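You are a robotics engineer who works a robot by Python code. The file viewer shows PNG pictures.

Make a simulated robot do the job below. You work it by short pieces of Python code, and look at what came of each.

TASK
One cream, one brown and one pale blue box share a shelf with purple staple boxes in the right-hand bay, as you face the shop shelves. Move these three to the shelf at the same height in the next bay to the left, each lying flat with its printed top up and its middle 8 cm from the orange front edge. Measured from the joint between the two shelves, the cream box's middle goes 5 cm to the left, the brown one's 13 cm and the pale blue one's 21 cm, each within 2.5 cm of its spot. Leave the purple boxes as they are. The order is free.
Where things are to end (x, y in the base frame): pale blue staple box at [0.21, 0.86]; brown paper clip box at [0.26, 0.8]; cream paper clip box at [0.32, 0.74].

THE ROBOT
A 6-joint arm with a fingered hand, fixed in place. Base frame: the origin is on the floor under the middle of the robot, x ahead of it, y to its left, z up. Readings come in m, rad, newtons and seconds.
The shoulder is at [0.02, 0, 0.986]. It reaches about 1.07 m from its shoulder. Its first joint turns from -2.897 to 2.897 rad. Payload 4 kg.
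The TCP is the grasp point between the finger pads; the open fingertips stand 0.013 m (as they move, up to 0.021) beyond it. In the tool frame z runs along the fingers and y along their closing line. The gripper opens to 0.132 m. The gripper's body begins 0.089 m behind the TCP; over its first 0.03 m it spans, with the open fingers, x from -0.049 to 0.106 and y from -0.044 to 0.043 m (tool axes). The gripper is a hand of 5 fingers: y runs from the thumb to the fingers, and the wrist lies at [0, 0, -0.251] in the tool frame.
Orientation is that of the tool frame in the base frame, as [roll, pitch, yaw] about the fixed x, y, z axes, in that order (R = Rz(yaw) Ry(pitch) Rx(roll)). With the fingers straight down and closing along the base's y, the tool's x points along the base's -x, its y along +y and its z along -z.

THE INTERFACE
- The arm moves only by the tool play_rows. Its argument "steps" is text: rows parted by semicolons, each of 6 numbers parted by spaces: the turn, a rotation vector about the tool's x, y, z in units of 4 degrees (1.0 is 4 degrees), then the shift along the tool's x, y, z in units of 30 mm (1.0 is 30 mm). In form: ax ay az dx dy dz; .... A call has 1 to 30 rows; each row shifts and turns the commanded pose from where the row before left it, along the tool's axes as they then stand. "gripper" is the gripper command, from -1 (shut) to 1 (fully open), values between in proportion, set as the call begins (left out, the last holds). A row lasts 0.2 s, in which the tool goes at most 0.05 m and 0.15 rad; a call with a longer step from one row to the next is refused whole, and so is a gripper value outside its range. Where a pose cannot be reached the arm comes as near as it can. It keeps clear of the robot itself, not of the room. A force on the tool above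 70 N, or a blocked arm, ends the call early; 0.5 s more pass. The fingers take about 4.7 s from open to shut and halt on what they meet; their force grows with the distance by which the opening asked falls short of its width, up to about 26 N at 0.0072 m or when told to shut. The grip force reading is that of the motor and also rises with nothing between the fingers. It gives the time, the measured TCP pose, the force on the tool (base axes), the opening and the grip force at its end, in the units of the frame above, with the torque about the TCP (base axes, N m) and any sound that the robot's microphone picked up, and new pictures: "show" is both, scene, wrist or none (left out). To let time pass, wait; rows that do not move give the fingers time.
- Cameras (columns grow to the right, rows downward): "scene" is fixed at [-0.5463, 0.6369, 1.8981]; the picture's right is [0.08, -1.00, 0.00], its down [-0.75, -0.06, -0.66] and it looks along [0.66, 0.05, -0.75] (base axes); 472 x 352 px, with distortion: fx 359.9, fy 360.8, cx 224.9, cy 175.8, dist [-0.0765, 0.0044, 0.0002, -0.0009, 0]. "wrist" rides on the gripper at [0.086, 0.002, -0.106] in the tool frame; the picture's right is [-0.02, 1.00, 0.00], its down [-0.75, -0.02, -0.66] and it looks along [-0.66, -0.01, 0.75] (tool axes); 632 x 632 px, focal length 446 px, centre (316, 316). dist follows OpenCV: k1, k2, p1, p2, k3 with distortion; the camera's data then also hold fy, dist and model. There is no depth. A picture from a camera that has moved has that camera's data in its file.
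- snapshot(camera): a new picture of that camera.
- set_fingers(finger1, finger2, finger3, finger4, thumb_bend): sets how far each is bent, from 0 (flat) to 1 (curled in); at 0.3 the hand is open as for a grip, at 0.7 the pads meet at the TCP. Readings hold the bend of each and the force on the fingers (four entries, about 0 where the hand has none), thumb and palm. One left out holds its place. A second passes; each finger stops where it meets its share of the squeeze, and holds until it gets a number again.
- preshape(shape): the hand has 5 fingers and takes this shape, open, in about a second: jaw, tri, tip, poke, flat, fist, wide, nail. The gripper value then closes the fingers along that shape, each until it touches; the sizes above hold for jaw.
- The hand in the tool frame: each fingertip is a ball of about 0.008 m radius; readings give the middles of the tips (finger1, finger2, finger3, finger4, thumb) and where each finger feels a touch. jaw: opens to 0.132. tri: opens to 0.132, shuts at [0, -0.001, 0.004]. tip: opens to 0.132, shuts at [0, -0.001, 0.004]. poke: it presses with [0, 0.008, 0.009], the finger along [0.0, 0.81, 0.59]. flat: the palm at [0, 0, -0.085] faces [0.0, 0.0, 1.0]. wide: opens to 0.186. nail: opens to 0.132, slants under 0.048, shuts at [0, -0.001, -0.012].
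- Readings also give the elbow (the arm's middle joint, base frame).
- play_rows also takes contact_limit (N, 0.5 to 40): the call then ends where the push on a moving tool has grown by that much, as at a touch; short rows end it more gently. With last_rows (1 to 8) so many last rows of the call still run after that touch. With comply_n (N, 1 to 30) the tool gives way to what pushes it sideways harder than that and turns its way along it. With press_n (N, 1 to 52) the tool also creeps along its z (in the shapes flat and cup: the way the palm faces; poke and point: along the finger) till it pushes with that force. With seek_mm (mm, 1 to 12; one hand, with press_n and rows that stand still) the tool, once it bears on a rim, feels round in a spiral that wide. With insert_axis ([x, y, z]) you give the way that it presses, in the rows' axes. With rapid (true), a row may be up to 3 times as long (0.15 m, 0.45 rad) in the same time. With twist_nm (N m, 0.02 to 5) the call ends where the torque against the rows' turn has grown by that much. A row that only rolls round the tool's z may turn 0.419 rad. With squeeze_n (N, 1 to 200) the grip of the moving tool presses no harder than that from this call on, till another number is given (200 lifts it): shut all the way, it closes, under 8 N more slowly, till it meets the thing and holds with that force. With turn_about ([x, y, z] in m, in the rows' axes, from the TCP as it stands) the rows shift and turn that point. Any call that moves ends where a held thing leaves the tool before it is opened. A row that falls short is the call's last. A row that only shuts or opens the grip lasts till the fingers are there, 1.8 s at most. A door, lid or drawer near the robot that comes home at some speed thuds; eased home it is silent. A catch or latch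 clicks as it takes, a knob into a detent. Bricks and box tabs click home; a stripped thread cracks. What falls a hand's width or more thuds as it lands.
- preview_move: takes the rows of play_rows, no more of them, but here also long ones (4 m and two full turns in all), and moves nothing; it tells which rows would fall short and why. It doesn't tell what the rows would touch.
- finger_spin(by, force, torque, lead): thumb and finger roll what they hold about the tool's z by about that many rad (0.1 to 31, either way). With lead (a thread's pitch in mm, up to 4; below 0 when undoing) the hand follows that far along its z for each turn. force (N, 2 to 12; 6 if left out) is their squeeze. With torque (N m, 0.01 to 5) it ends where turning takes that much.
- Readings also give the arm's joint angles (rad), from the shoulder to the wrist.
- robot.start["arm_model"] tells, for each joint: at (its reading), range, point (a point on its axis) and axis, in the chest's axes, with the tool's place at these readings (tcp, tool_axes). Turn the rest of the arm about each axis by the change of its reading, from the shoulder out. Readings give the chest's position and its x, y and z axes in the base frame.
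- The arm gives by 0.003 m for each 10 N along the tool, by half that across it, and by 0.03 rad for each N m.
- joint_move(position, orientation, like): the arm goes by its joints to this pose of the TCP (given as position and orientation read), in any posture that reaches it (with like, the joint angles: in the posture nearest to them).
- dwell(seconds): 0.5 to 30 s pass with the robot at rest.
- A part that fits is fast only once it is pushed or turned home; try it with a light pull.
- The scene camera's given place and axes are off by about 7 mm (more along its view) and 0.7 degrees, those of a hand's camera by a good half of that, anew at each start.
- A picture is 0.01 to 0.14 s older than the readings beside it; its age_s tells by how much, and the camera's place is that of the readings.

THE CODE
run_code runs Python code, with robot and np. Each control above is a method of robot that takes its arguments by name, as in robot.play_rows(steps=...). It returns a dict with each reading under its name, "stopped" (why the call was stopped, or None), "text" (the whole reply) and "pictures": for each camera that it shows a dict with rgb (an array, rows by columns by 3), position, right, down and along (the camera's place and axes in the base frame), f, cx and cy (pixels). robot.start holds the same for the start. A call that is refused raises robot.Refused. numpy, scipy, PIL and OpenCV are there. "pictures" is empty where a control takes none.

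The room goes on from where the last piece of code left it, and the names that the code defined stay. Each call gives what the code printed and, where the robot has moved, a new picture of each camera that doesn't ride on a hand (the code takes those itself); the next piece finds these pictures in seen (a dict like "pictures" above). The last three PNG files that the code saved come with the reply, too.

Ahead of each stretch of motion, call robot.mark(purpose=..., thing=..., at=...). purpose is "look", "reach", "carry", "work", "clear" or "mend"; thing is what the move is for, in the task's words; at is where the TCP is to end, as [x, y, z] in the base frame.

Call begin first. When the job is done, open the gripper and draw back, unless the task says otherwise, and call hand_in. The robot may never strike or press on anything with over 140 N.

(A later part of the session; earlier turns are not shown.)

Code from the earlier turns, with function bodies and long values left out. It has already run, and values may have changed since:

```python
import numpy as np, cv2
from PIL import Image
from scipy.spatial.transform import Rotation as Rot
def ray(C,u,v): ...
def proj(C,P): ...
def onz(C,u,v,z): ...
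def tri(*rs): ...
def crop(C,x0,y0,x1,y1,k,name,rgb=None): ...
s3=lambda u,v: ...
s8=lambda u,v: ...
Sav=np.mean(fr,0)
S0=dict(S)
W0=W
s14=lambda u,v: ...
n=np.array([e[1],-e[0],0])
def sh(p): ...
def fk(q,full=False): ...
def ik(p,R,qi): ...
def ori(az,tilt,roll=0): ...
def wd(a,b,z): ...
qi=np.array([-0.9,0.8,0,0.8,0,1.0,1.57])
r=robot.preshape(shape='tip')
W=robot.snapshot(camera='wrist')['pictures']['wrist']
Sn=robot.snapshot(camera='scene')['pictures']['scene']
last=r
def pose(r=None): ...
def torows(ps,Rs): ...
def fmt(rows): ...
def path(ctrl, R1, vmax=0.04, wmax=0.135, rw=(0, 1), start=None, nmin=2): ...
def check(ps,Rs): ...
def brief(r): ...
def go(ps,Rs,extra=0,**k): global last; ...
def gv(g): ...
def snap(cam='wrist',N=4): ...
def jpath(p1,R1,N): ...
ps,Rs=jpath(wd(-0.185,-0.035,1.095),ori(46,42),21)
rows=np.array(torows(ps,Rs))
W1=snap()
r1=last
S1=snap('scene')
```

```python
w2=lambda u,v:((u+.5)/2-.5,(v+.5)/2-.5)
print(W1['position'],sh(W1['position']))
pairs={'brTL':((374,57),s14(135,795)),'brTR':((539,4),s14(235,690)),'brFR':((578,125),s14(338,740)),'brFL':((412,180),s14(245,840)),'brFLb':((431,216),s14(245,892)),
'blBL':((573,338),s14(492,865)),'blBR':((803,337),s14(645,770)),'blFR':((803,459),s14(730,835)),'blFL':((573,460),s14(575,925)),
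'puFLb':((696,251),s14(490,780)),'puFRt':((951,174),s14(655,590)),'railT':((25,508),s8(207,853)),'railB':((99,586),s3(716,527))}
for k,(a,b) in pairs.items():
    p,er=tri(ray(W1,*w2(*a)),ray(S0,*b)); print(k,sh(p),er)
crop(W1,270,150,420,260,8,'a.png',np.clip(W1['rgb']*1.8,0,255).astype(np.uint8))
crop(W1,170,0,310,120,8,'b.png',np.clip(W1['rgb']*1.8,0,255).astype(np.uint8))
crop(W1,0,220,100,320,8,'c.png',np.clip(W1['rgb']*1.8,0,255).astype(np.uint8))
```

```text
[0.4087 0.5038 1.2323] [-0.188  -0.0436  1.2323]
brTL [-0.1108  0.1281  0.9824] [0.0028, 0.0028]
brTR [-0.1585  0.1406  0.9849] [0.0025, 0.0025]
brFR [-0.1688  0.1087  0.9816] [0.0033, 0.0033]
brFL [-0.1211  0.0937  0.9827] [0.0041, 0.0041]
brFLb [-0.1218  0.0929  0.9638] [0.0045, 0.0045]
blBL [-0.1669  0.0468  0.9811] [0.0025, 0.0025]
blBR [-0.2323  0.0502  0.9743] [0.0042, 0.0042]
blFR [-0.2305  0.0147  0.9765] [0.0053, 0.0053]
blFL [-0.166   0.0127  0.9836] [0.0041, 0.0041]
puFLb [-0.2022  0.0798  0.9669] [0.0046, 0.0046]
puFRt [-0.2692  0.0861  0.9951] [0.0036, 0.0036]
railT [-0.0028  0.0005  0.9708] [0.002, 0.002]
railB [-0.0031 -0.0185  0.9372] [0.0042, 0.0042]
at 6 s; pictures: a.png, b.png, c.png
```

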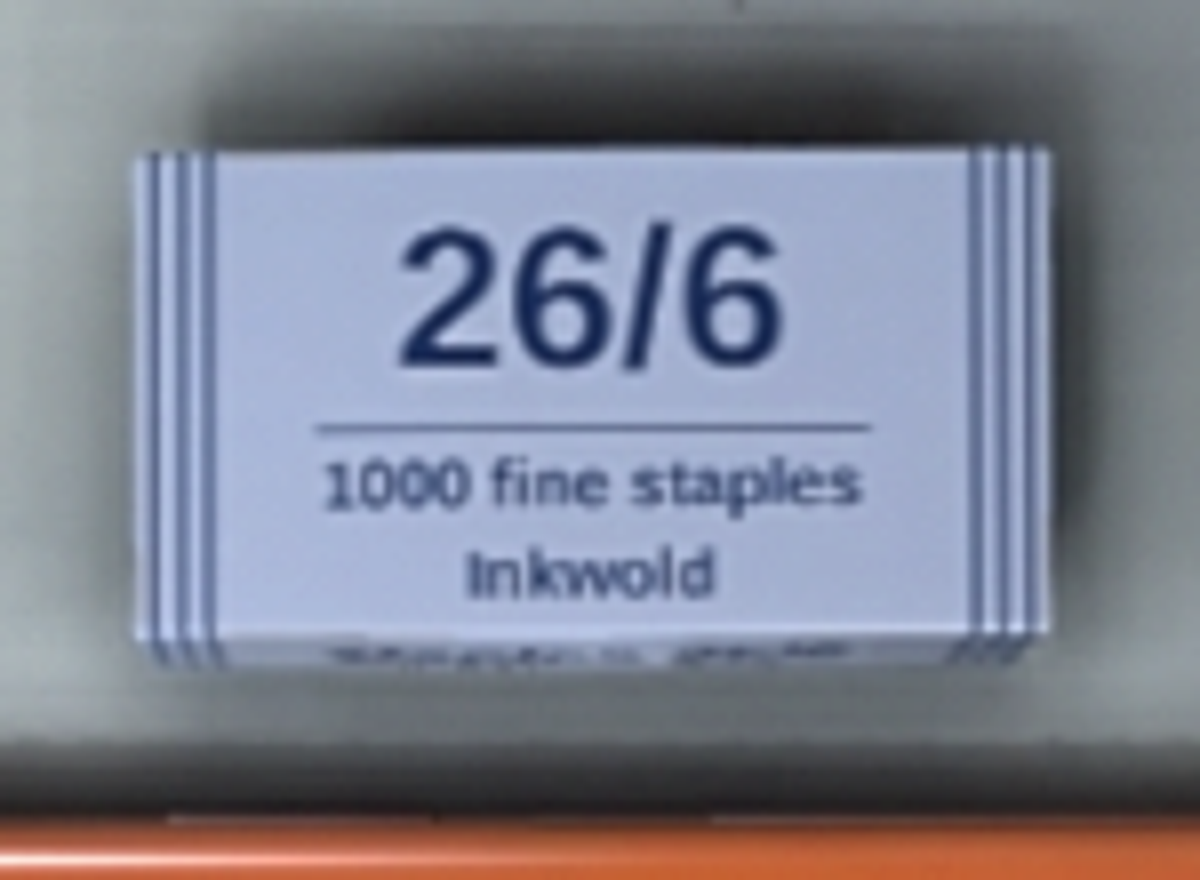

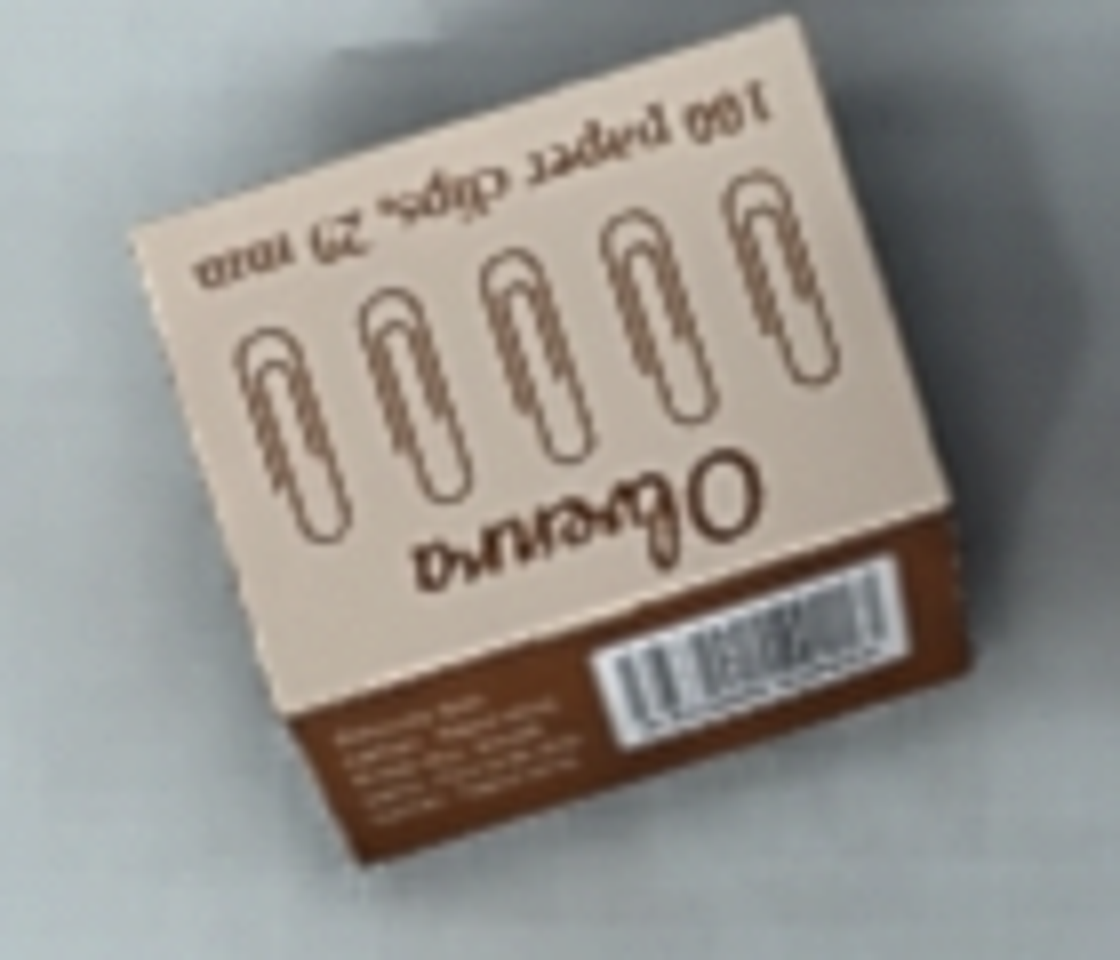

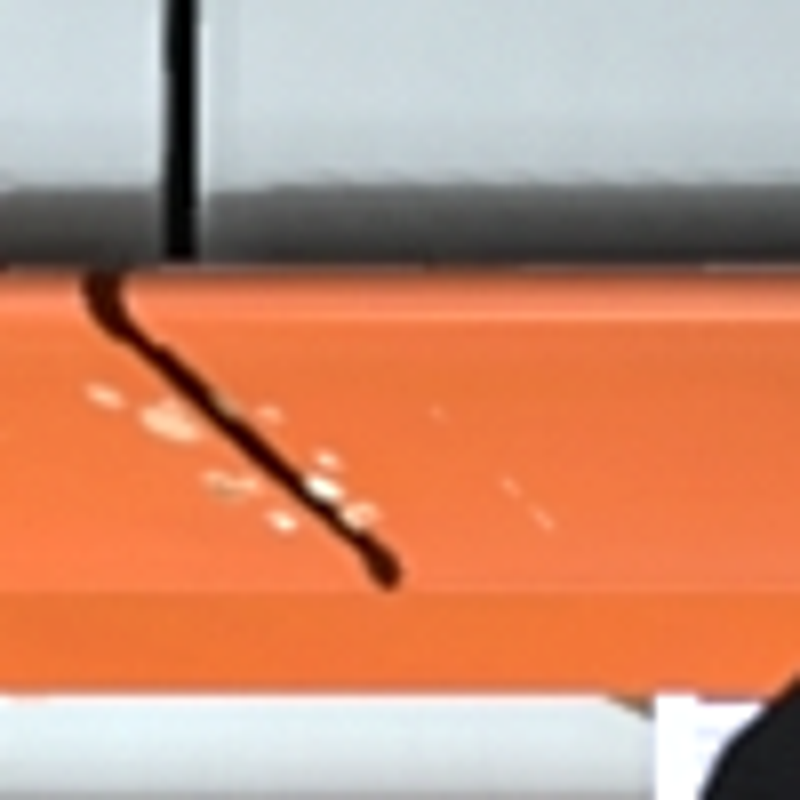

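```python
zs=0.963
def tips(g): return np.array([[0.0356,0.102,-0.0116],[0.012,g/2+0.0078,0.005],[-0.012,g/2+0.0078,0.005],[-0.0356,0.102,-0.0116],[0,-g/2-0.0102,0.0037]])
RAD=np.array([.008,.008,.008,.008,.0098])
def gpose(c,az,tilt,roll,g,clear,z0=None):
    # pose whose thumb / finger3 line passes over c, lowest of the two tips 'clear' over the shelf
    z0=zs if z0 is None else z0
    R=ori(az,tilt,roll); T=tips(g)@R.T
    a,b=T[2],T[4]; u=(b-a)/np.linalg.norm(b-a); m=((a+u*RAD[2])+(b-u*RAD[4]))/2
    p=np.array([c[0]-m[0],c[1]-m[1],z0+clear-min(a[2]-RAD[2],b[2]-RAD[4])])
    return p,R
def showtips(p,R,g):
    T=p+tips(g)@R.T
    print(np.array([[*sh(t)[:2],t[2]-zs-r_] for t,r_ in zip(T,RAD)]).round(4).tolist())
c8=lambda x0,y0:(lambda u,v:((u+.5)/8-.5+x0,(v+.5)/8-.5+y0))
def rect(C,px,z):
    q=np.array([onz(C,*a,z) for a in px]); d=(q[1]-q[0]+q[2]-q[3])
    az=np.degrees(np.arctan2(d[1],d[0]))+90
    print('c',q.mean(0),'sh',sh(q.mean(0)),'sides',np.array([np.linalg.norm(q[(i+1)%4]-q[i]) for i in range(4)]),'az',round(az,1)); return q.mean(0),az
bl1=[c8(270,150)(*a) for a in [(135,154),(1052,146),(1051,632),(135,636)]]
br1=[c8(170,0)(*a) for a in [(130,228),(795,12),(953,503),(280,722)]]
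cb,azb=rect(W1,bl1,zs+0.015); cbr,azbr=rect(W1,br1,zs+0.02)
tb=wd(0.205,0.069,zs); print(tb)
for t in [32,34,36,38]:
    p,R=gpose(cb,azb+7,t,4.5,0.064,0.001); showtips(p,R,0.064)
    for az in [52,56,60]:
        for cl in [0.001,0.04]:
            p,R=gpose(tb,az,t,4.5,0.064,cl); print('  ',t,az,cl,ik(p,R,qi))
```

```text
c [0.4678 0.5459 0.978 ] sh [-0.2004  0.0279  0.978 ] sides [0.0656 0.0349 0.0654 0.0347] az 45.2
c [0.4857 0.6495 0.983 ] sh [-0.1403  0.1142  0.983 ] sides [0.0496 0.037  0.05   0.0371] az 62.7
[0.2084 0.8602 0.963 ]
[[-0.3012, 0.0672, 0.0353], [-0.239, 0.0484, 0.0137], [-0.2404, 0.028, 0.001], [-0.3055, 0.0069, -0.0023], [-0.1587, 0.0277, 0.0131]]
   32 52 0.001 (array([-1.4467,  0.9867,  0.    ,  0.7113,  0.3483,  0.8892,  1.7994]), np.float64(1.2284076900394218e-11))
   32 52 0.04 (array([-1.455 ,  1.0103,  0.    ,  0.5504,  0.4294,  1.0166,  1.7104]), np.float64(7.3678385779825805e-09))
   32 56 0.001 (array([-1.4265,  0.9658,  0.    ,  0.7547,  0.2652,  0.8639,  1.7916]), np.float64(1.290379648774263e-08))
   32 56 0.04 (array([-1.4318,  0.9751,  0.    ,  0.6258,  0.315 ,  0.9788,  1.7358]), np.float64(1.1950037333259241e-08))
   32 60 0.001 (array([-1.4064,  0.9515,  0.    ,  0.7842,  0.1882,  0.846 ,  1.7758]), np.float64(4.226879844391809e-10))
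   32 60 0.04 (array([-1.4098,  0.9543,  0.    ,  0.6696,  0.2198,  0.9557,  1.74  ]), np.float64(3.648195814750408e-11))
[[-0.3015, 0.0659, 0.0364], [-0.239, 0.048, 0.0144], [-0.2404, 0.0282, 0.001], [-0.3054, 0.007, -0.0033], [-0.1587, 0.0276, 0.0134]]
   34 52 0.001 (array([-1.4524,  0.9599,  0.    ,  0.7809,  0.3487,  0.8153,  1.8135]), np.float64(8.38894070545357e-15))
   34 52 0.04 (array([-1.4583,  0.9675,  0.    ,  0.6551,  0.4056,  0.9255,  1.7469]), np.float64(1.2390670682693793e-08))
   34 56 0.001 (array([-1.4318,  0.9403,  0.    ,  0.8212,  0.2692,  0.7907,  1.8003]), np.float64(1.9490817204908346e-10))
   34 56 0.04 (array([-1.4359,  0.94  ,  0.    ,  0.7126,  0.3075,  0.8953,  1.7546]), np.float64(1.0606441713054077e-11))
   34 60 0.001 (array([-1.4111,  0.9265,  0.    ,  0.8495,  0.1944,  0.7726,  1.7806]), np.float64(2.5866693060086908e-12))
   34 60 0.04 (array([-1.4139,  0.9219,  0.    ,  0.7501,  0.2198,  0.8745,  1.7498]), np.float64(1.6054317127954022e-08))
[[-0.3017, 0.0647, 0.0374], [-0.2391, 0.0477, 0.0151], [-0.2404, 0.0283, 0.001], [-0.3053, 0.0071, -0.0043], [-0.1588, 0.0275, 0.0137]]
   36 52 0.001 (array([-1.4584,  0.9376,  0.    ,  0.8416,  0.3526,  0.7458,  1.8251]), np.float64(6.607827691859021e-10))
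   36 52 0.04 (array([-1.4631,  0.9362,  0.    ,  0.7347,  0.3971,  0.8469,  1.7694]), np.float64(3.5986633850104526e-11))
   36 56 0.001 (array([-1.4373,  0.9186,  0.    ,  0.8803,  0.2752,  0.721 ,  1.808 ]), np.float64(2.691868686399054e-12))
   36 56 0.04 (array([-1.4407,  0.9119,  0.    ,  0.7848,  0.3064,  0.8191,  1.7681]), np.float64(1.2738330263328104e-14))
   36 60 0.001 (array([-1.416 ,  0.9048,  0.    ,  0.9081,  0.2015,  0.7025,  1.7852]), np.float64(1.9932953690211185e-08))
   36 60 0.04 (array([-1.4183,  0.8949,  0.    ,  0.8193,  0.2228,  0.799 ,  1.7574]), np.float64(3.8211319905131227e-10))
[[-0.3019, 0.0633, 0.0384], [-0.2392, 0.0473, 0.0157], [-0.2403, 0.0284, 0.001], [-0.3052, 0.0072, -0.0053], [-0.1588, 0.0273, 0.014]]
   38 52 0.001 (array([-1.4647,  0.9186,  0.    ,  0.896 ,  0.3587,  0.6794,  1.8353]), np.float64(4.132390569385545e-11))
   38 52 0.04 (array([-1.4686,  0.9111,  0.    ,  0.8016,  0.3953,  0.7744,  1.7861]), np.float64(2.3525456699897915e-13))
   38 56 0.001 (array([-1.443 ,  0.8998,  0.    ,  0.9338,  0.2826,  0.6541,  1.8153]), np.float64(6.112191664465981e-14))
   38 56 0.04 (array([-1.4459,  0.8883,  0.    ,  0.8479,  0.3089,  0.7475,  1.7789]), np.float64(1.05868151876063e-09))
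   38 60 0.001 (array([-1.4209,  0.886 ,  0.    ,  0.9615,  0.2093,  0.6348,  1.7898]), np.float64(1.195744146963333e-09))
   38 60 0.04 (array([-1.423 ,  0.8719,  0.    ,  0.8808,  0.2276,  0.7274,  1.764 ]), np.float64(1.4714388166130867e-11))
at 6 s; pictures: none, as the robot has not moved
```

```python
for t in [30,32,34,36,38]:
    p,R=gpose(cb,azb+7,t,-4.5,0.065,0.001); showtips(p,R,0.065)
    for az in [52,58,64]:
        for cl in [0.001,0.03]:
            p,R=gpose(tb,az,t,-4.5,0.065,cl); q,er=ik(p,R,qi); print('  ',t,az,cl,q.round(2),round(er,4))
```

```text
[[-0.2956, 0.0677, 0.0451], [-0.2381, 0.0486, 0.0142], [-0.2415, 0.028, 0.0022], [-0.3058, 0.0068, 0.0096], [-0.1576, 0.0277, 0.001]]
   30 52 0.001 [-1.51  1.14  0.    0.4   0.73  1.05  1.41] 0.0125
   30 52 0.03 [-1.51  1.1   0.    0.4   0.74  1.06  1.39] 0.0193
   30 58 0.001 [-1.5   1.14  0.    0.38  0.66  1.08  1.36] 0.0034
   30 58 0.03 [-1.49  1.11  0.    0.38  0.67  1.09  1.35] 0.0103
   30 64 0.001 [-1.46  1.05  0.    0.57  0.44  1.    1.46] 0.0
   30 64 0.03 [-1.47  1.11  0.    0.36  0.58  1.13  1.31] 0.002
[[-0.2957, 0.0665, 0.0459], [-0.238, 0.0482, 0.0146], [-0.2415, 0.0282, 0.0019], [-0.3059, 0.0069, 0.0083], [-0.1576, 0.0276, 0.001]]
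   32 52 0.001 [-1.52  1.14  0.    0.39  0.75  1.02  1.4 ] 0.0069
   32 52 0.03 [-1.52  1.11  0.    0.4   0.76  1.04  1.38] 0.0137
   32 58 0.001 [-1.49  1.08  0.    0.53  0.57  0.97  1.46] 0.0
   32 58 0.03 [-1.5   1.11  0.    0.38  0.68  1.07  1.34] 0.0042
   32 64 0.001 [-1.46  1.01  0.    0.69  0.4   0.9   1.51] 0.0
   32 64 0.03 [-1.47  1.02  0.    0.56  0.46  0.99  1.44] 0.0
[[-0.2958, 0.0652, 0.0466], [-0.238, 0.0479, 0.0149], [-0.2415, 0.0283, 0.0015], [-0.3059, 0.007, 0.007], [-0.1576, 0.0275, 0.001]]
   34 52 0.001 [-1.53  1.15  0.    0.39  0.77  1.    1.39] 0.0013
   34 52 0.03 [-1.53  1.11  0.    0.4   0.77  1.01  1.38] 0.0081
   34 58 0.001 [-1.49  1.02  0.    0.67  0.51  0.87  1.53] 0.0
   34 58 0.03 [-1.5   1.05  0.    0.51  0.61  0.98  1.43] 0.0
   34 64 0.001 [-1.46  0.97  0.    0.77  0.37  0.81  1.54] 0.0
   34 64 0.03 [-1.46  0.97  0.    0.68  0.41  0.89  1.49] 0.0
[[-0.2959, 0.0639, 0.0474], [-0.238, 0.0476, 0.0153], [-0.2415, 0.0284, 0.0012], [-0.306, 0.0072, 0.0056], [-0.1576, 0.0273, 0.001]]
   36 52 0.001 [-1.52  1.06  0.    0.6   0.65  0.87  1.53] 0.0
   36 52 0.03 [-1.54  1.12  0.    0.39  0.79  0.98  1.37] 0.0024
   36 58 0.001 [-1.49  0.99  0.    0.76  0.48  0.79  1.57] 0.0
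   36 58 0.03 [-1.5   0.99  0.    0.66  0.54  0.87  1.51] 0.0
   36 64 0.001 [-1.46  0.94  0.    0.85  0.36  0.74  1.57] 0.0
   36 64 0.03 [-1.46  0.94  0.    0.77  0.39  0.81  1.53] 0.0
[[-0.296, 0.0626, 0.0481], [-0.238, 0.0472, 0.0157], [-0.2415, 0.0286, 0.001], [-0.3061, 0.0073, 0.0044], [-0.1576, 0.0272, 0.0011]]
   38 52 0.001 [-1.53  1.02  0.    0.7   0.61  0.78  1.59] 0.0
   38 52 0.03 [-1.53  1.04  0.    0.57  0.69  0.87  1.49] 0.0
   38 58 0.001 [-1.49  0.96  0.    0.83  0.47  0.71  1.6 ] 0.0
   38 58 0.03 [-1.5   0.96  0.    0.75  0.51  0.78  1.55] 0.0
   38 64 0.001 [-1.46  0.92  0.    0.91  0.35  0.66  1.58] 0.0
   38 64 0.03 [-1.47  0.91  0.    0.85  0.37  0.73  1.55] 0.0
at 6 s; pictures: none, as the robot has not moved
```

```python
GB=(azb+9,36,-4.5)
p,R=gpose(cb,*GB,0.065,0.028)
ps,Rs=path([p+np.array([0,0,0.04])-n*0.01,p],R,vmax=0.03)
go(ps,Rs)
W2=snap(); r2=last
def over(C,name,pts=(),k=2,gain=1.5):
    im=cv2.resize(np.clip(C['rgb']*gain,0,255).astype(np.uint8),None,fx=k,fy=k,interpolation=cv2.INTER_CUBIC)
    for u,v in (proj(C,np.array(pts)) if len(pts) else []):
        cv2.drawMarker(im,(int((u+.5)*k),int((v+.5)*k)),(0,255,0),cv2.MARKER_CROSS,12,1)
    Image.fromarray(im).save(name)
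def tipsw(r=None):
    p,R=pose(r); return p+np.array((r or last)['fingertips'])@R.T
over(W2,'w.png',list(tipsw())+[onz(W1,*a,zs+.015) for a in bl1])
```

```text
t 7.7 stop None p [0.4678 0.5472 1.0047] sh [-0.1995  0.0288  1.0047] F [0.5, -0.2, -0.4] M [0.0, 0.02, -0.01] gap 0.0788 grip 0.1
 bend [0.02, 0.46, 0.46, 0.02, 0.46] ff [0.1, 0.0, 0.0, 0.0, 0.0, 0.0] q [-0.904, 0.466, 0.0, 1.693, 0.04, 0.353, 1.473]
 tips [[0.0356, 0.1019, -0.0118], [0.0121, 0.0472, 0.0052], [-0.0124, 0.0468, 0.0053], [-0.0356, 0.1018, -0.0114], [0.0004, -0.0502, 0.0038]]
 tips sh [[-0.294, 0.0662, 1.0432], [-0.2437, 0.0489, 1.0113], [-0.2476, 0.0295, 0.9969], [-0.3063, 0.0099, 1.0013], [-0.1499, 0.0235, 0.9978]]
at 8 s; pictures: scene, w.png
```

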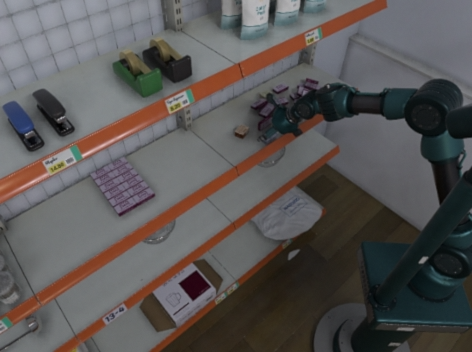

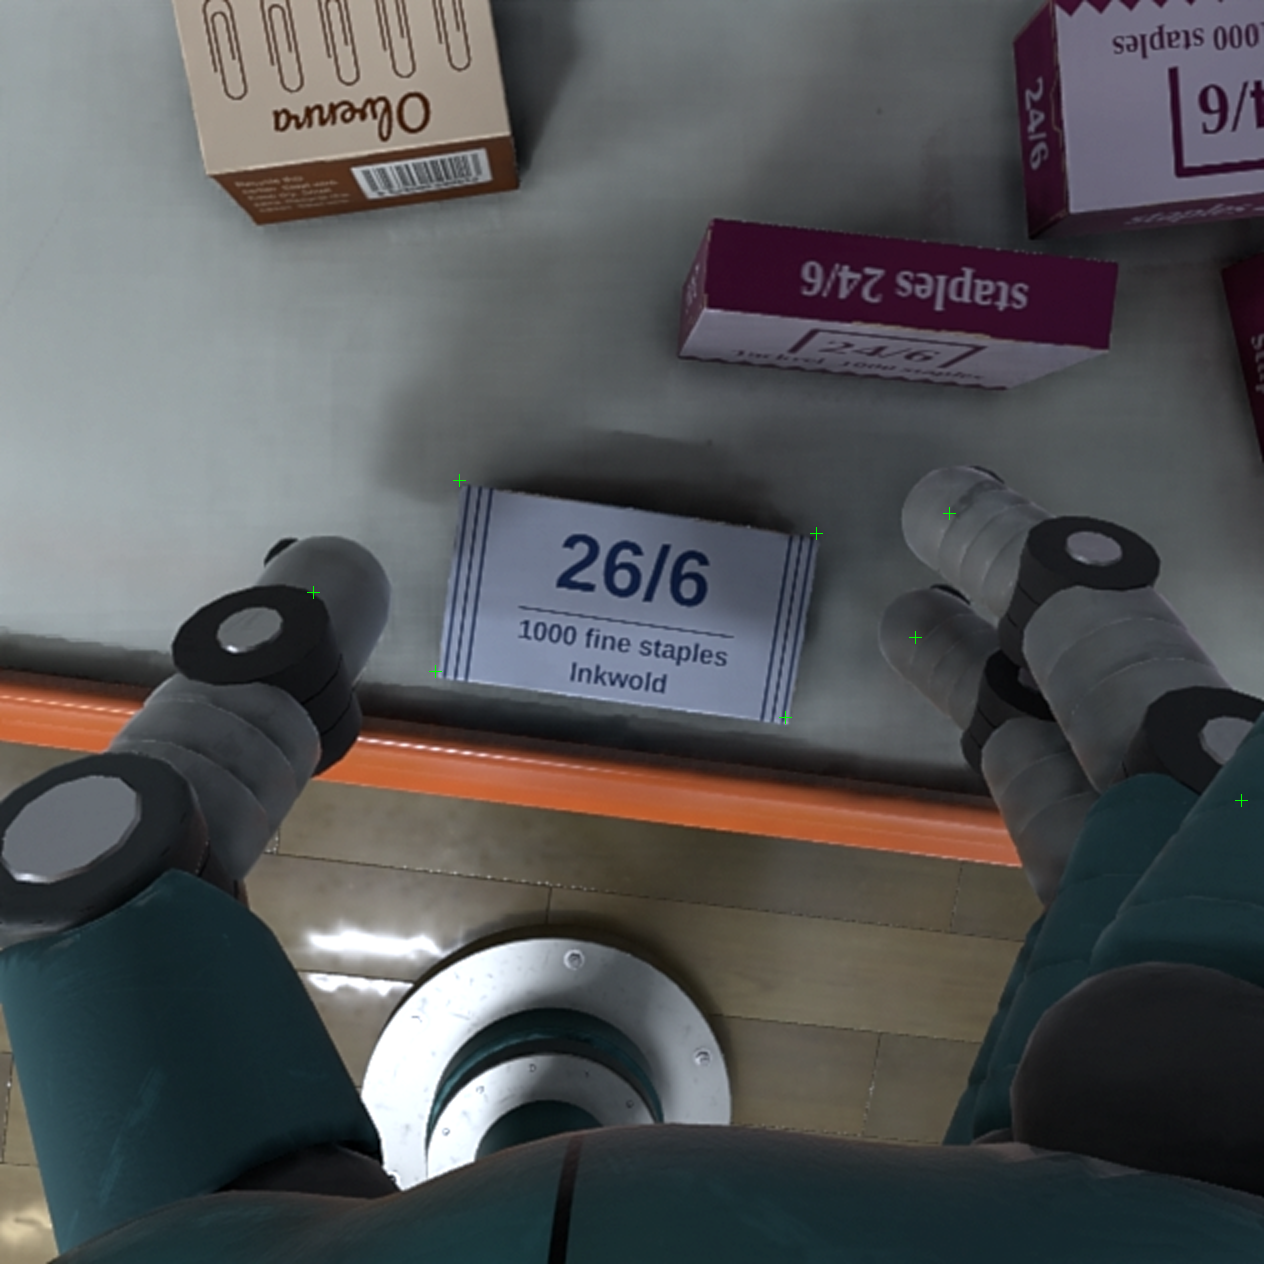

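```python
bl2=[w2(*a) for a in [(461,485),(819,536),(788,724),(438,678)]]
for a,b in zip(bl1,bl2):
    p,er=tri(ray(W1,*a),ray(W2,*b)); print('bl',sh(p),er)
cB=c8(170,0)
for k,a,b in [('brFL',br1[3],w2(208,176)),('brFR',br1[2],w2(512,135)),('brFLb',cB(360,870),w2(257,225)),('brFRb',cB(973,670),w2(519,189)),
 ('puFLb',w2(696,251),w2(678,358)),('puFRb',w2(915,235),w2(1009,389)),('puFLt',w2(703,192),w2(707,308)),('puFRt',w2(951,174),w2(1109,349)),('puBLt',w2(700,142),w2(712,219)),('puBRt',w2(947,124),w2(1118,263)),
 ('stFLt',w2(912,109),w2(1070,213)),('stFLb',w2(903,123),w2(1030,238))]:
    p,er=tri(ray(W1,*a),ray(W2,*b)); print(k,sh(p),er)
cb2,azb2=rect(W2,bl2,zs+.015)
print(sh(onz(W2,*w2(980,808),zs+.008)),sh(onz(W2,*w2(10,675),zs+.008)),sh(onz(W1,*w2(1200,503),zs+.008)))
```

```text
bl [-0.1682  0.0444  0.9804] [0.0002, 0.0002]
bl [-0.2332  0.0445  0.9803] [0.0002, 0.0002]
bl [-0.2326  0.0097  0.9814] [0.0002, 0.0002]
bl [-0.1683  0.0099  0.981 ] [0.0004, 0.0004]
brFL [-0.1227  0.0875  0.9857] [0.0, 0.0]
brFR [-0.1701  0.1022  0.9859] [0.0003, 0.0003]
brFLb [-0.1231  0.0874  0.9643] [0.0001, 0.0001]
brFRb [-0.1701  0.1016  0.9654] [0.0003, 0.0003]
puFLb [-0.204   0.0748  0.9676] [0.0004, 0.0004]
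puFRb [-0.2686  0.0783  0.9695] [0.0005, 0.0005]
puFLt [-0.2041  0.0749  1.0021] [0.0006, 0.0006]
puFRt [-0.2673  0.078   1.0042] [0.0004, 0.0004]
puBLt [-0.2032  0.0882  1.0018] [0.0004, 0.0004]
puBRt [-0.2664  0.091   1.0041] [0.0004, 0.0004]
stFLt [-0.2594  0.0986  0.9992] [0.001, 0.001]
stFLb [-0.2584  0.0984  0.9911] [0.0003, 0.0003]
c [0.4676 0.5448 0.978 ] sh [-0.2011  0.027   0.978 ] sides [0.0659 0.0355 0.0655 0.0351] az 45.3
[-0.2771 -0.0038  0.971 ] [-0.0902 -0.0014  0.971 ] [-0.3495 -0.0023  0.971 ]
at 8 s; pictures: none, as the robot has not moved
```

```python
zs=0.966
cb=wd(-0.1996,0.0276,zs)
p,R=gpose(cb,*GB,0.065,0.0)
p0,R0=pose()
up=np.array([0,0,1.])
hs=[0.018,0.012,0.007,0.004,0.002,0.0007,-0.0006,-0.0019,-0.0032,-0.0045]
print(p0-p)
go([p0]+[p+up*h for h in hs],[R0]+[R]*len(hs),contact_limit=2.0)
print(last['text'])
W3=snap(); over(W3,'w.png',list(tipsw()))
```

```text
[-0.0004 -0.0011  0.0226]
t 9.4 stop stopped in row 6: the force on the tool changed by as much as was asked; the commanded pose now lies on the row's line, as far along as the tool got p [0.468  0.5498 0.9888] sh [-0.1978  0.0308  0.9888] F [0.1, 0.6, 0.8] M [0.02, 0.03, 0.02] gap 0.0788 grip 0.0
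 bend [0.02, 0.46, 0.46, 0.02, 0.46] ff [0.0, 0.0, 0.0, 0.0, 0.4, 0.0] q [-0.904, 0.487, 0.0, 1.712, 0.04, 0.312, 1.477]
 tips [[0.0356, 0.1019, -0.0118], [0.0121, 0.0472, 0.0052], [-0.0124, 0.0468, 0.0053], [-0.0356, 0.1018, -0.0114], [0.0004, -0.0502, 0.0038]]
 tips sh [[-0.2925, 0.068, 1.027], [-0.2421, 0.0508, 0.9953], [-0.2459, 0.0314, 0.9809], [-0.3045, 0.0117, 0.9851], [-0.1482, 0.0256, 0.9821]]
clock: 9.4
position: [0.468, 0.5498, 0.9888]
orientation: [3.046, -0.623, 1.003]
wrist_force: [0.1, 0.6, 0.8]
moment: [0.02, 0.03, 0.02]
finger_gap: 0.0788
finger_force: 0.0
shape: tip
bend: [0.02, 0.46, 0.46, 0.02, 0.46]
finger forces: [0.0, 0.0, 0.0, 0.0, 0.4, 0.0]
fingertips: [[0.0356, 0.1019, -0.0118], [0.0121, 0.0472, 0.0052], [-0.0124, 0.0468, 0.0053], [-0.0356, 0.1018, -0.0114], [0.0004, -0.0502, 0.0038]]
touch: [-, -, -, -, [-0.0059, -0.0567, 0.0131]]
joint angles: [-0.904, 0.487, 0.0, 1.712, 0.04, 0.312, 1.477]
elbow: [0.1731, 0.1931, 1.3718]
joints allow a turn about the tool's z of: [1.396, -4.363]
chest position: [-0.0007, 0.0001, 0.9857]
chest axes: [[1.0, 0.0, 0.0], [0.0, 1.0, 0.0], [0.0, 0.0, 1.0]]
stopped in row 6: the force on the tool changed by as much as was asked; the commanded pose now lies on the row's line, as far along as the tool got
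at 9 s; pictures: scene, w.png
```

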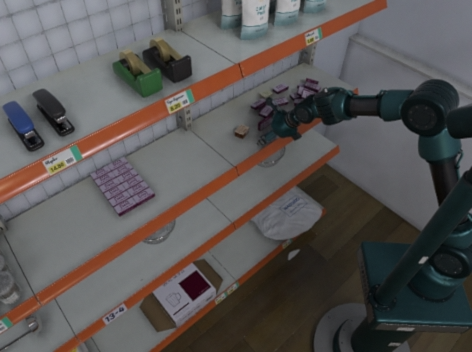

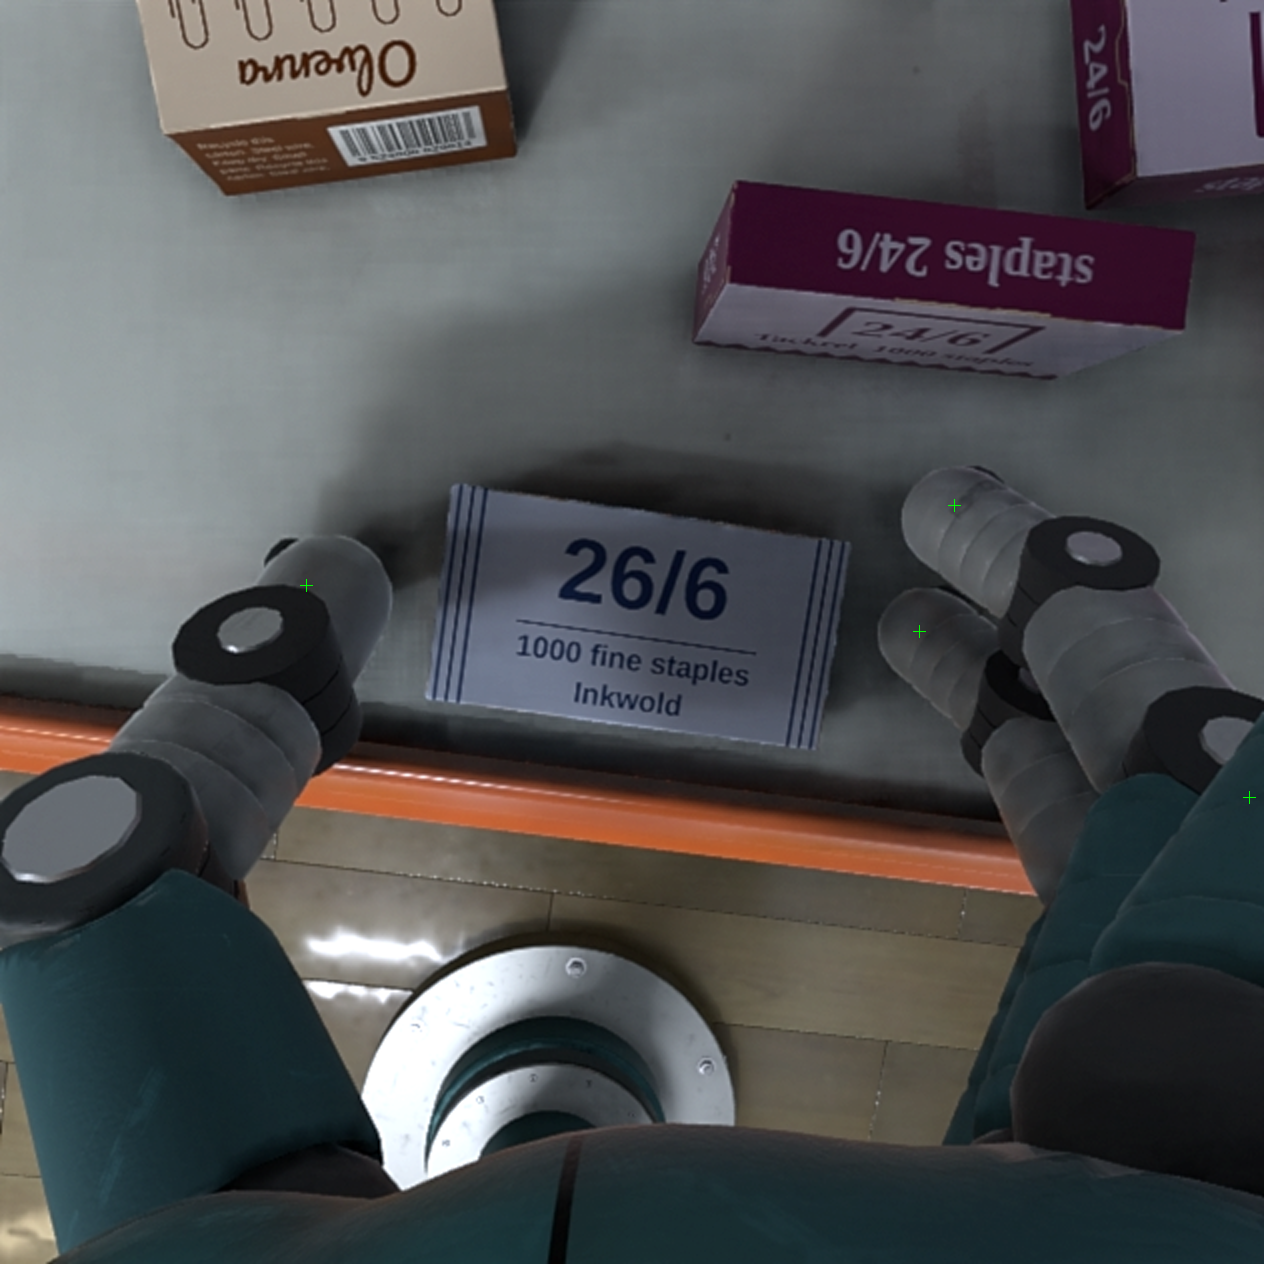

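```python
r3=last
p,R=pose(); print('touch',sh(p+R@np.array([-0.0059,-0.0567,0.0131])))
for C,r_ in [(W0,robot.start),(W1,r1),(W2,r2),(W3,r3)]:
    p,R=pose(r_); print(R.T@(C['position']-p),R.T@C['along'],R.T@C['right'])
bl3=[w2(*a) for a in [(452,484),(851,541),(816,749),(426,699)]]
for a,b in zip(bl1,bl3):
    p,er=tri(ray(W1,*a),ray(W3,*b)); print('bl',sh(p),er)
print(W1['rgb'][224:242,300:310].mean(1).round(0))
print(W1['rgb'][224:242,320:370].mean(1).round(0))
crop(W1,280,215,410,245,10,'a.png',np.clip((W1['rgb']-40.)*3.5,0,255).astype(np.uint8))
crop(S0,228,118,284,150,22,'b.png',np.clip((Sav-30)*2.5,0,255).astype(np.uint8))
```

```text
touch [-0.1426  0.0251  0.9704]
[ 0.0853  0.0017 -0.1075] [-0.6581 -0.0148  0.7528] [-0.0223  0.9998  0.0001]
[ 0.0849  0.0017 -0.1059] [-0.6571 -0.0148  0.7537] [-0.0207  0.9997  0.0016]
[ 0.0865  0.0019 -0.1061] [-0.6563 -0.0138  0.7544] [-0.0216  0.9998 -0.0005]
[ 0.0841  0.0015 -0.105 ] [-0.6557 -0.0109  0.755 ] [-0.019   0.9998 -0.0021]
bl [-0.1681  0.0442  0.9812] [0.0001, 0.0001]
bl [-0.2328  0.0445  0.98  ] [0.0002, 0.0002]
bl [-0.2324  0.0098  0.9802] [0.0002, 0.0002]
bl [-0.168   0.01    0.9806] [0.0002, 0.0002]
[[ 96. 103. 122.]
 [ 96. 104. 122.]
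 [ 96. 104. 122.]
 [ 98. 106. 124.]
 [102. 108. 124.]
 [ 90.  96. 110.]
 [ 77.  83.  96.]
 [ 76.  82.  96.]
 [ 78.  83.  94.]
 [ 68.  73.  81.]
 [ 62.  66.  72.]
 [ 60.  65.  68.]
 [ 60.  65.  68.]
 [ 62.  66.  70.]
 [ 63.  67.  71.]
 [ 63.  67.  70.]
 [ 63.  67.  70.]
 [ 60.  64.  66.]]
[[ 82.  89. 108.]
 [ 94. 101. 119.]
 [ 94. 101. 119.]
 [ 96. 102. 120.]
 [102. 109. 126.]
 [ 93. 100. 116.]
 [ 77.  84.  99.]
 [ 63.  69.  83.]
 [ 60.  66.  78.]
 [ 63.  68.  76.]
 [ 59.  63.  68.]
 [ 56.  60.  63.]
 [ 55.  59.  62.]
 [ 57.  60.  63.]
 [ 57.  61.  64.]
 [ 56.  60.  63.]
 [ 56.  60.  63.]
 [ 57.  60.  63.]]
at 9 s; pictures: a.png, b.png
```

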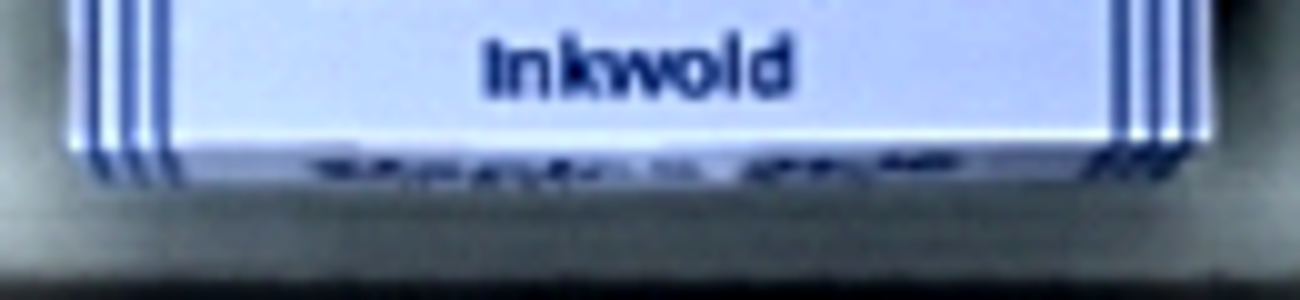

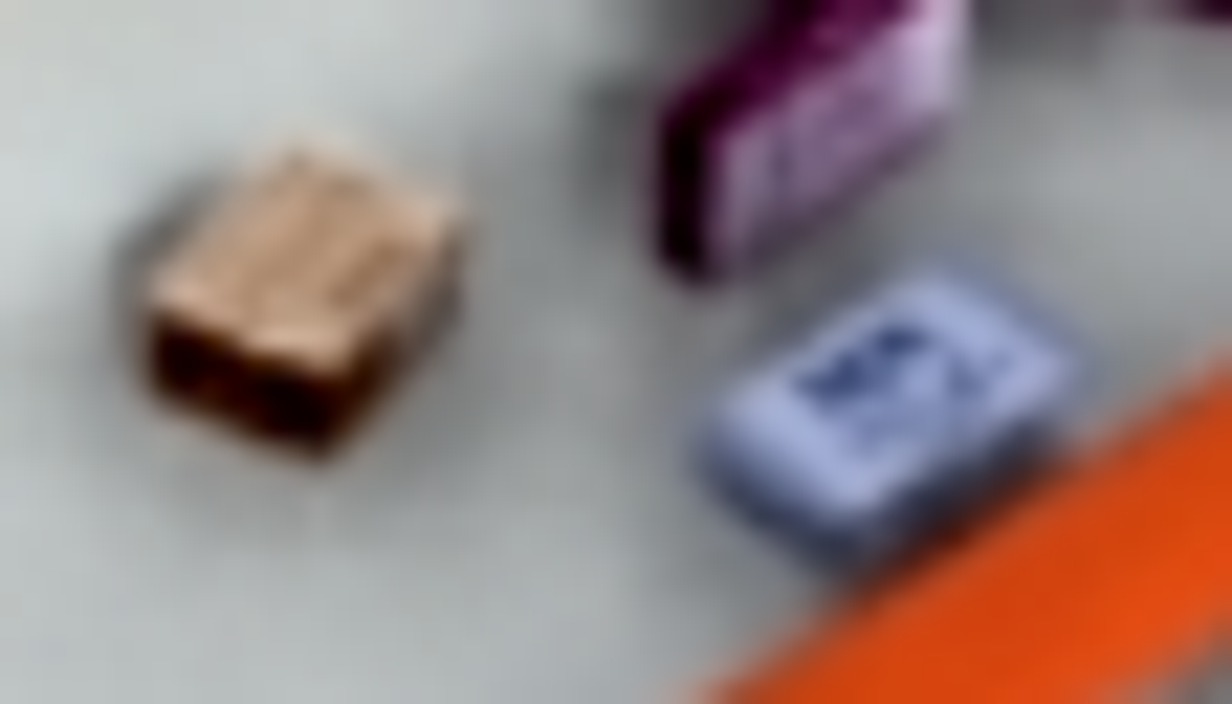

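```python
p0,R0=pose()
go([p0,p0-up*0.0005],[R0,R0],extra=3,gripper=gv(0.058),squeeze_n=8)
print(last['text'])
W4=snap(); over(W4,'w.png')
```

```text
t 11.3 stop None p [0.4679 0.5496 0.9884] sh [-0.1979  0.0306  0.9884] F [0.5, 0.1, 1.7] M [0.05, 0.03, 0.02] gap 0.0582 grip 0.6
 bend [0.12, 0.55, 0.52, 0.12, 0.51] ff [0.1, 0.0, 2.4, 0.0, 3.5, 0.0] q [-0.906, 0.487, 0.0, 1.712, 0.042, 0.312, 1.477]
 tips [[0.0353, 0.0933, -0.0053], [0.0116, 0.0331, 0.0055], [-0.0122, 0.0383, 0.0052], [-0.0348, 0.0929, -0.0052], [0.0003, -0.0424, 0.0028]]
 tips sh [[-0.2838, 0.07, 1.0208], [-0.2283, 0.0482, 0.9934], [-0.2376, 0.03, 0.9802], [-0.2955, 0.0144, 0.9798], [-0.156, 0.0259, 0.9829]]
clock: 11.3
position: [0.4679, 0.5496, 0.9884]
orientation: [3.042, -0.624, 1.006]
wrist_force: [0.5, 0.1, 1.7]
mean force: [-0.06, 0.16, 1.7]
moment: [0.05, 0.03, 0.02]
finger_gap: 0.0582
finger_force: 0.6
shape: tip
bend: [0.12, 0.55, 0.52, 0.12, 0.51]
finger forces: [0.1, 0.0, 2.4, 0.0, 3.5, 0.0]
fingertips: [[0.0353, 0.0933, -0.0053], [0.0116, 0.0331, 0.0055], [-0.0122, 0.0383, 0.0052], [-0.0348, 0.0929, -0.0052], [0.0003, -0.0424, 0.0028]]
touch: [-, -, [-0.0105, 0.0314, 0.0068], -, [-0.0035, -0.0382, 0.0065]]
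joint angles: [-0.906, 0.487, 0.0, 1.712, 0.042, 0.312, 1.477]
elbow: [0.1731, 0.1931, 1.3718]
joints allow a turn about the tool's z of: [1.396, -4.363]
chest position: [-0.0007, 0.0001, 0.9857]
chest axes: [[1.0, 0.0, 0.0], [0.0, 1.0, 0.0], [0.0, 0.0, 1.0]]
at 11 s; pictures: scene, w.png
```

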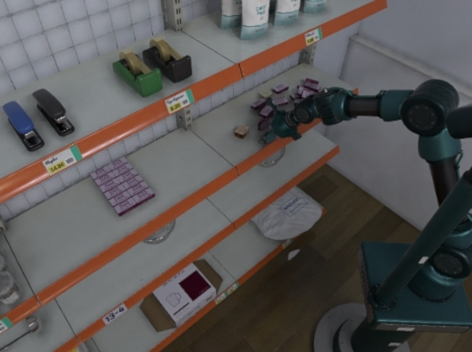

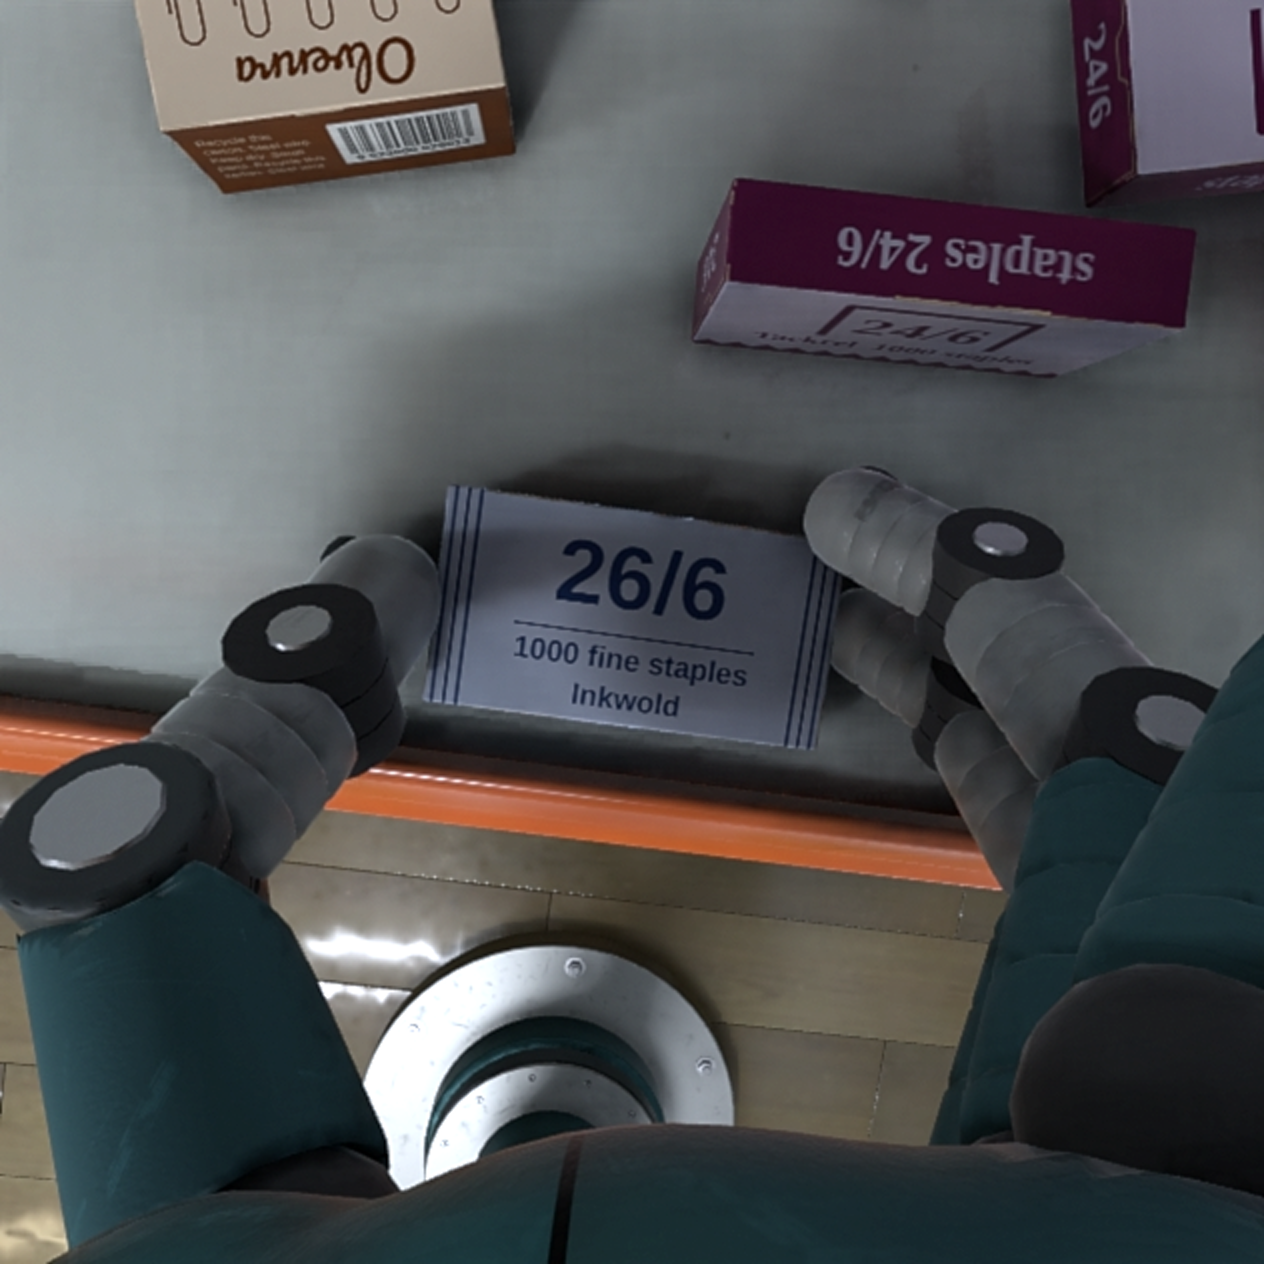

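```python
zs=0.970
r4=last; pg,Rg=pose()
cb=wd(-0.1985,0.0285,zs+0.006)
boxT=Rg.T@(cb-pg); print(boxT)
Rp=Rot.from_euler('z',5,degrees=True).as_matrix()@Rg
tb=wd(0.205,0.068,zs+0.006); pp=tb-Rp@boxT; print(pp,ik(pp+up*0.025,Rp,qi))
robot.mark(purpose='carry',thing='pale blue staple box',at=pp.round(3).tolist())
hs=[0,0.002,0.008,0.018,0.028,0.033]
go([pg]+[pg+up*h for h in hs],[Rg]*7,gripper=gv(0.054))
print(last['text'])
W5=snap(); over(W5,'w.png')
```

```text
[-0.009  -0.0008  0.0087]
[0.2086 0.8615 0.9884] (array([-1.4931,  0.9798,  0.    ,  0.676 ,  0.5137,  0.867 ,  1.5044]), np.float64(1.4225866251273166e-13))
t 13.1 stop None p [0.4687 0.549  1.0218] sh [-0.1989  0.0308  1.0218] F [-0.2, 0.3, 0.0] M [0.0, 0.02, -0.02] gap 0.0554 grip 6.5
 bend [0.25, 0.59, 0.52, 0.26, 0.52] ff [0.0, 0.0, 5.5, 0.0, 5.6, 0.1] q [-0.906, 0.454, 0.0, 1.665, 0.042, 0.391, 1.473]
 tips [[0.0349, 0.0791, 0.0035], [0.012, 0.0273, 0.0041], [-0.0122, 0.0383, 0.0052], [-0.0344, 0.0792, 0.004], [-0.0005, -0.0401, 0.0033]]
 tips sh [[-0.2707, 0.0727, 1.0458], [-0.2236, 0.0469, 1.0277], [-0.2386, 0.0301, 1.0136], [-0.2827, 0.0181, 1.0049], [-0.1594, 0.0261, 1.0156]]
clock: 13.1
position: [0.4687, 0.549, 1.0218]
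orientation: [3.041, -0.625, 1.005]
wrist_force: [-0.2, 0.3, 0.0]
moment: [0.0, 0.02, -0.02]
finger_gap: 0.0554
finger_force: 6.5
shape: tip
bend: [0.25, 0.59, 0.52, 0.26, 0.52]
finger forces: [0.0, 0.0, 5.5, 0.0, 5.6, 0.1]
fingertips: [[0.0349, 0.0791, 0.0035], [0.012, 0.0273, 0.0041], [-0.0122, 0.0383, 0.0052], [-0.0344, 0.0792, 0.004], [-0.0005, -0.0401, 0.0033]]
touch: [-, -, [-0.0097, 0.0317, 0.0071], -, [-0.0003, -0.0319, 0.0033]]
joint angles: [-0.906, 0.454, 0.0, 1.665, 0.042, 0.391, 1.473]
elbow: [0.1668, 0.1871, 1.3763]
joints allow a turn about the tool's z of: [1.396, -4.363]
chest position: [-0.0007, 0.0001, 0.9857]
chest axes: [[1.0, 0.0, 0.0], [0.0, 1.0, 0.0], [0.0, 0.0, 1.0]]
at 13 s; pictures: scene, w.png
```

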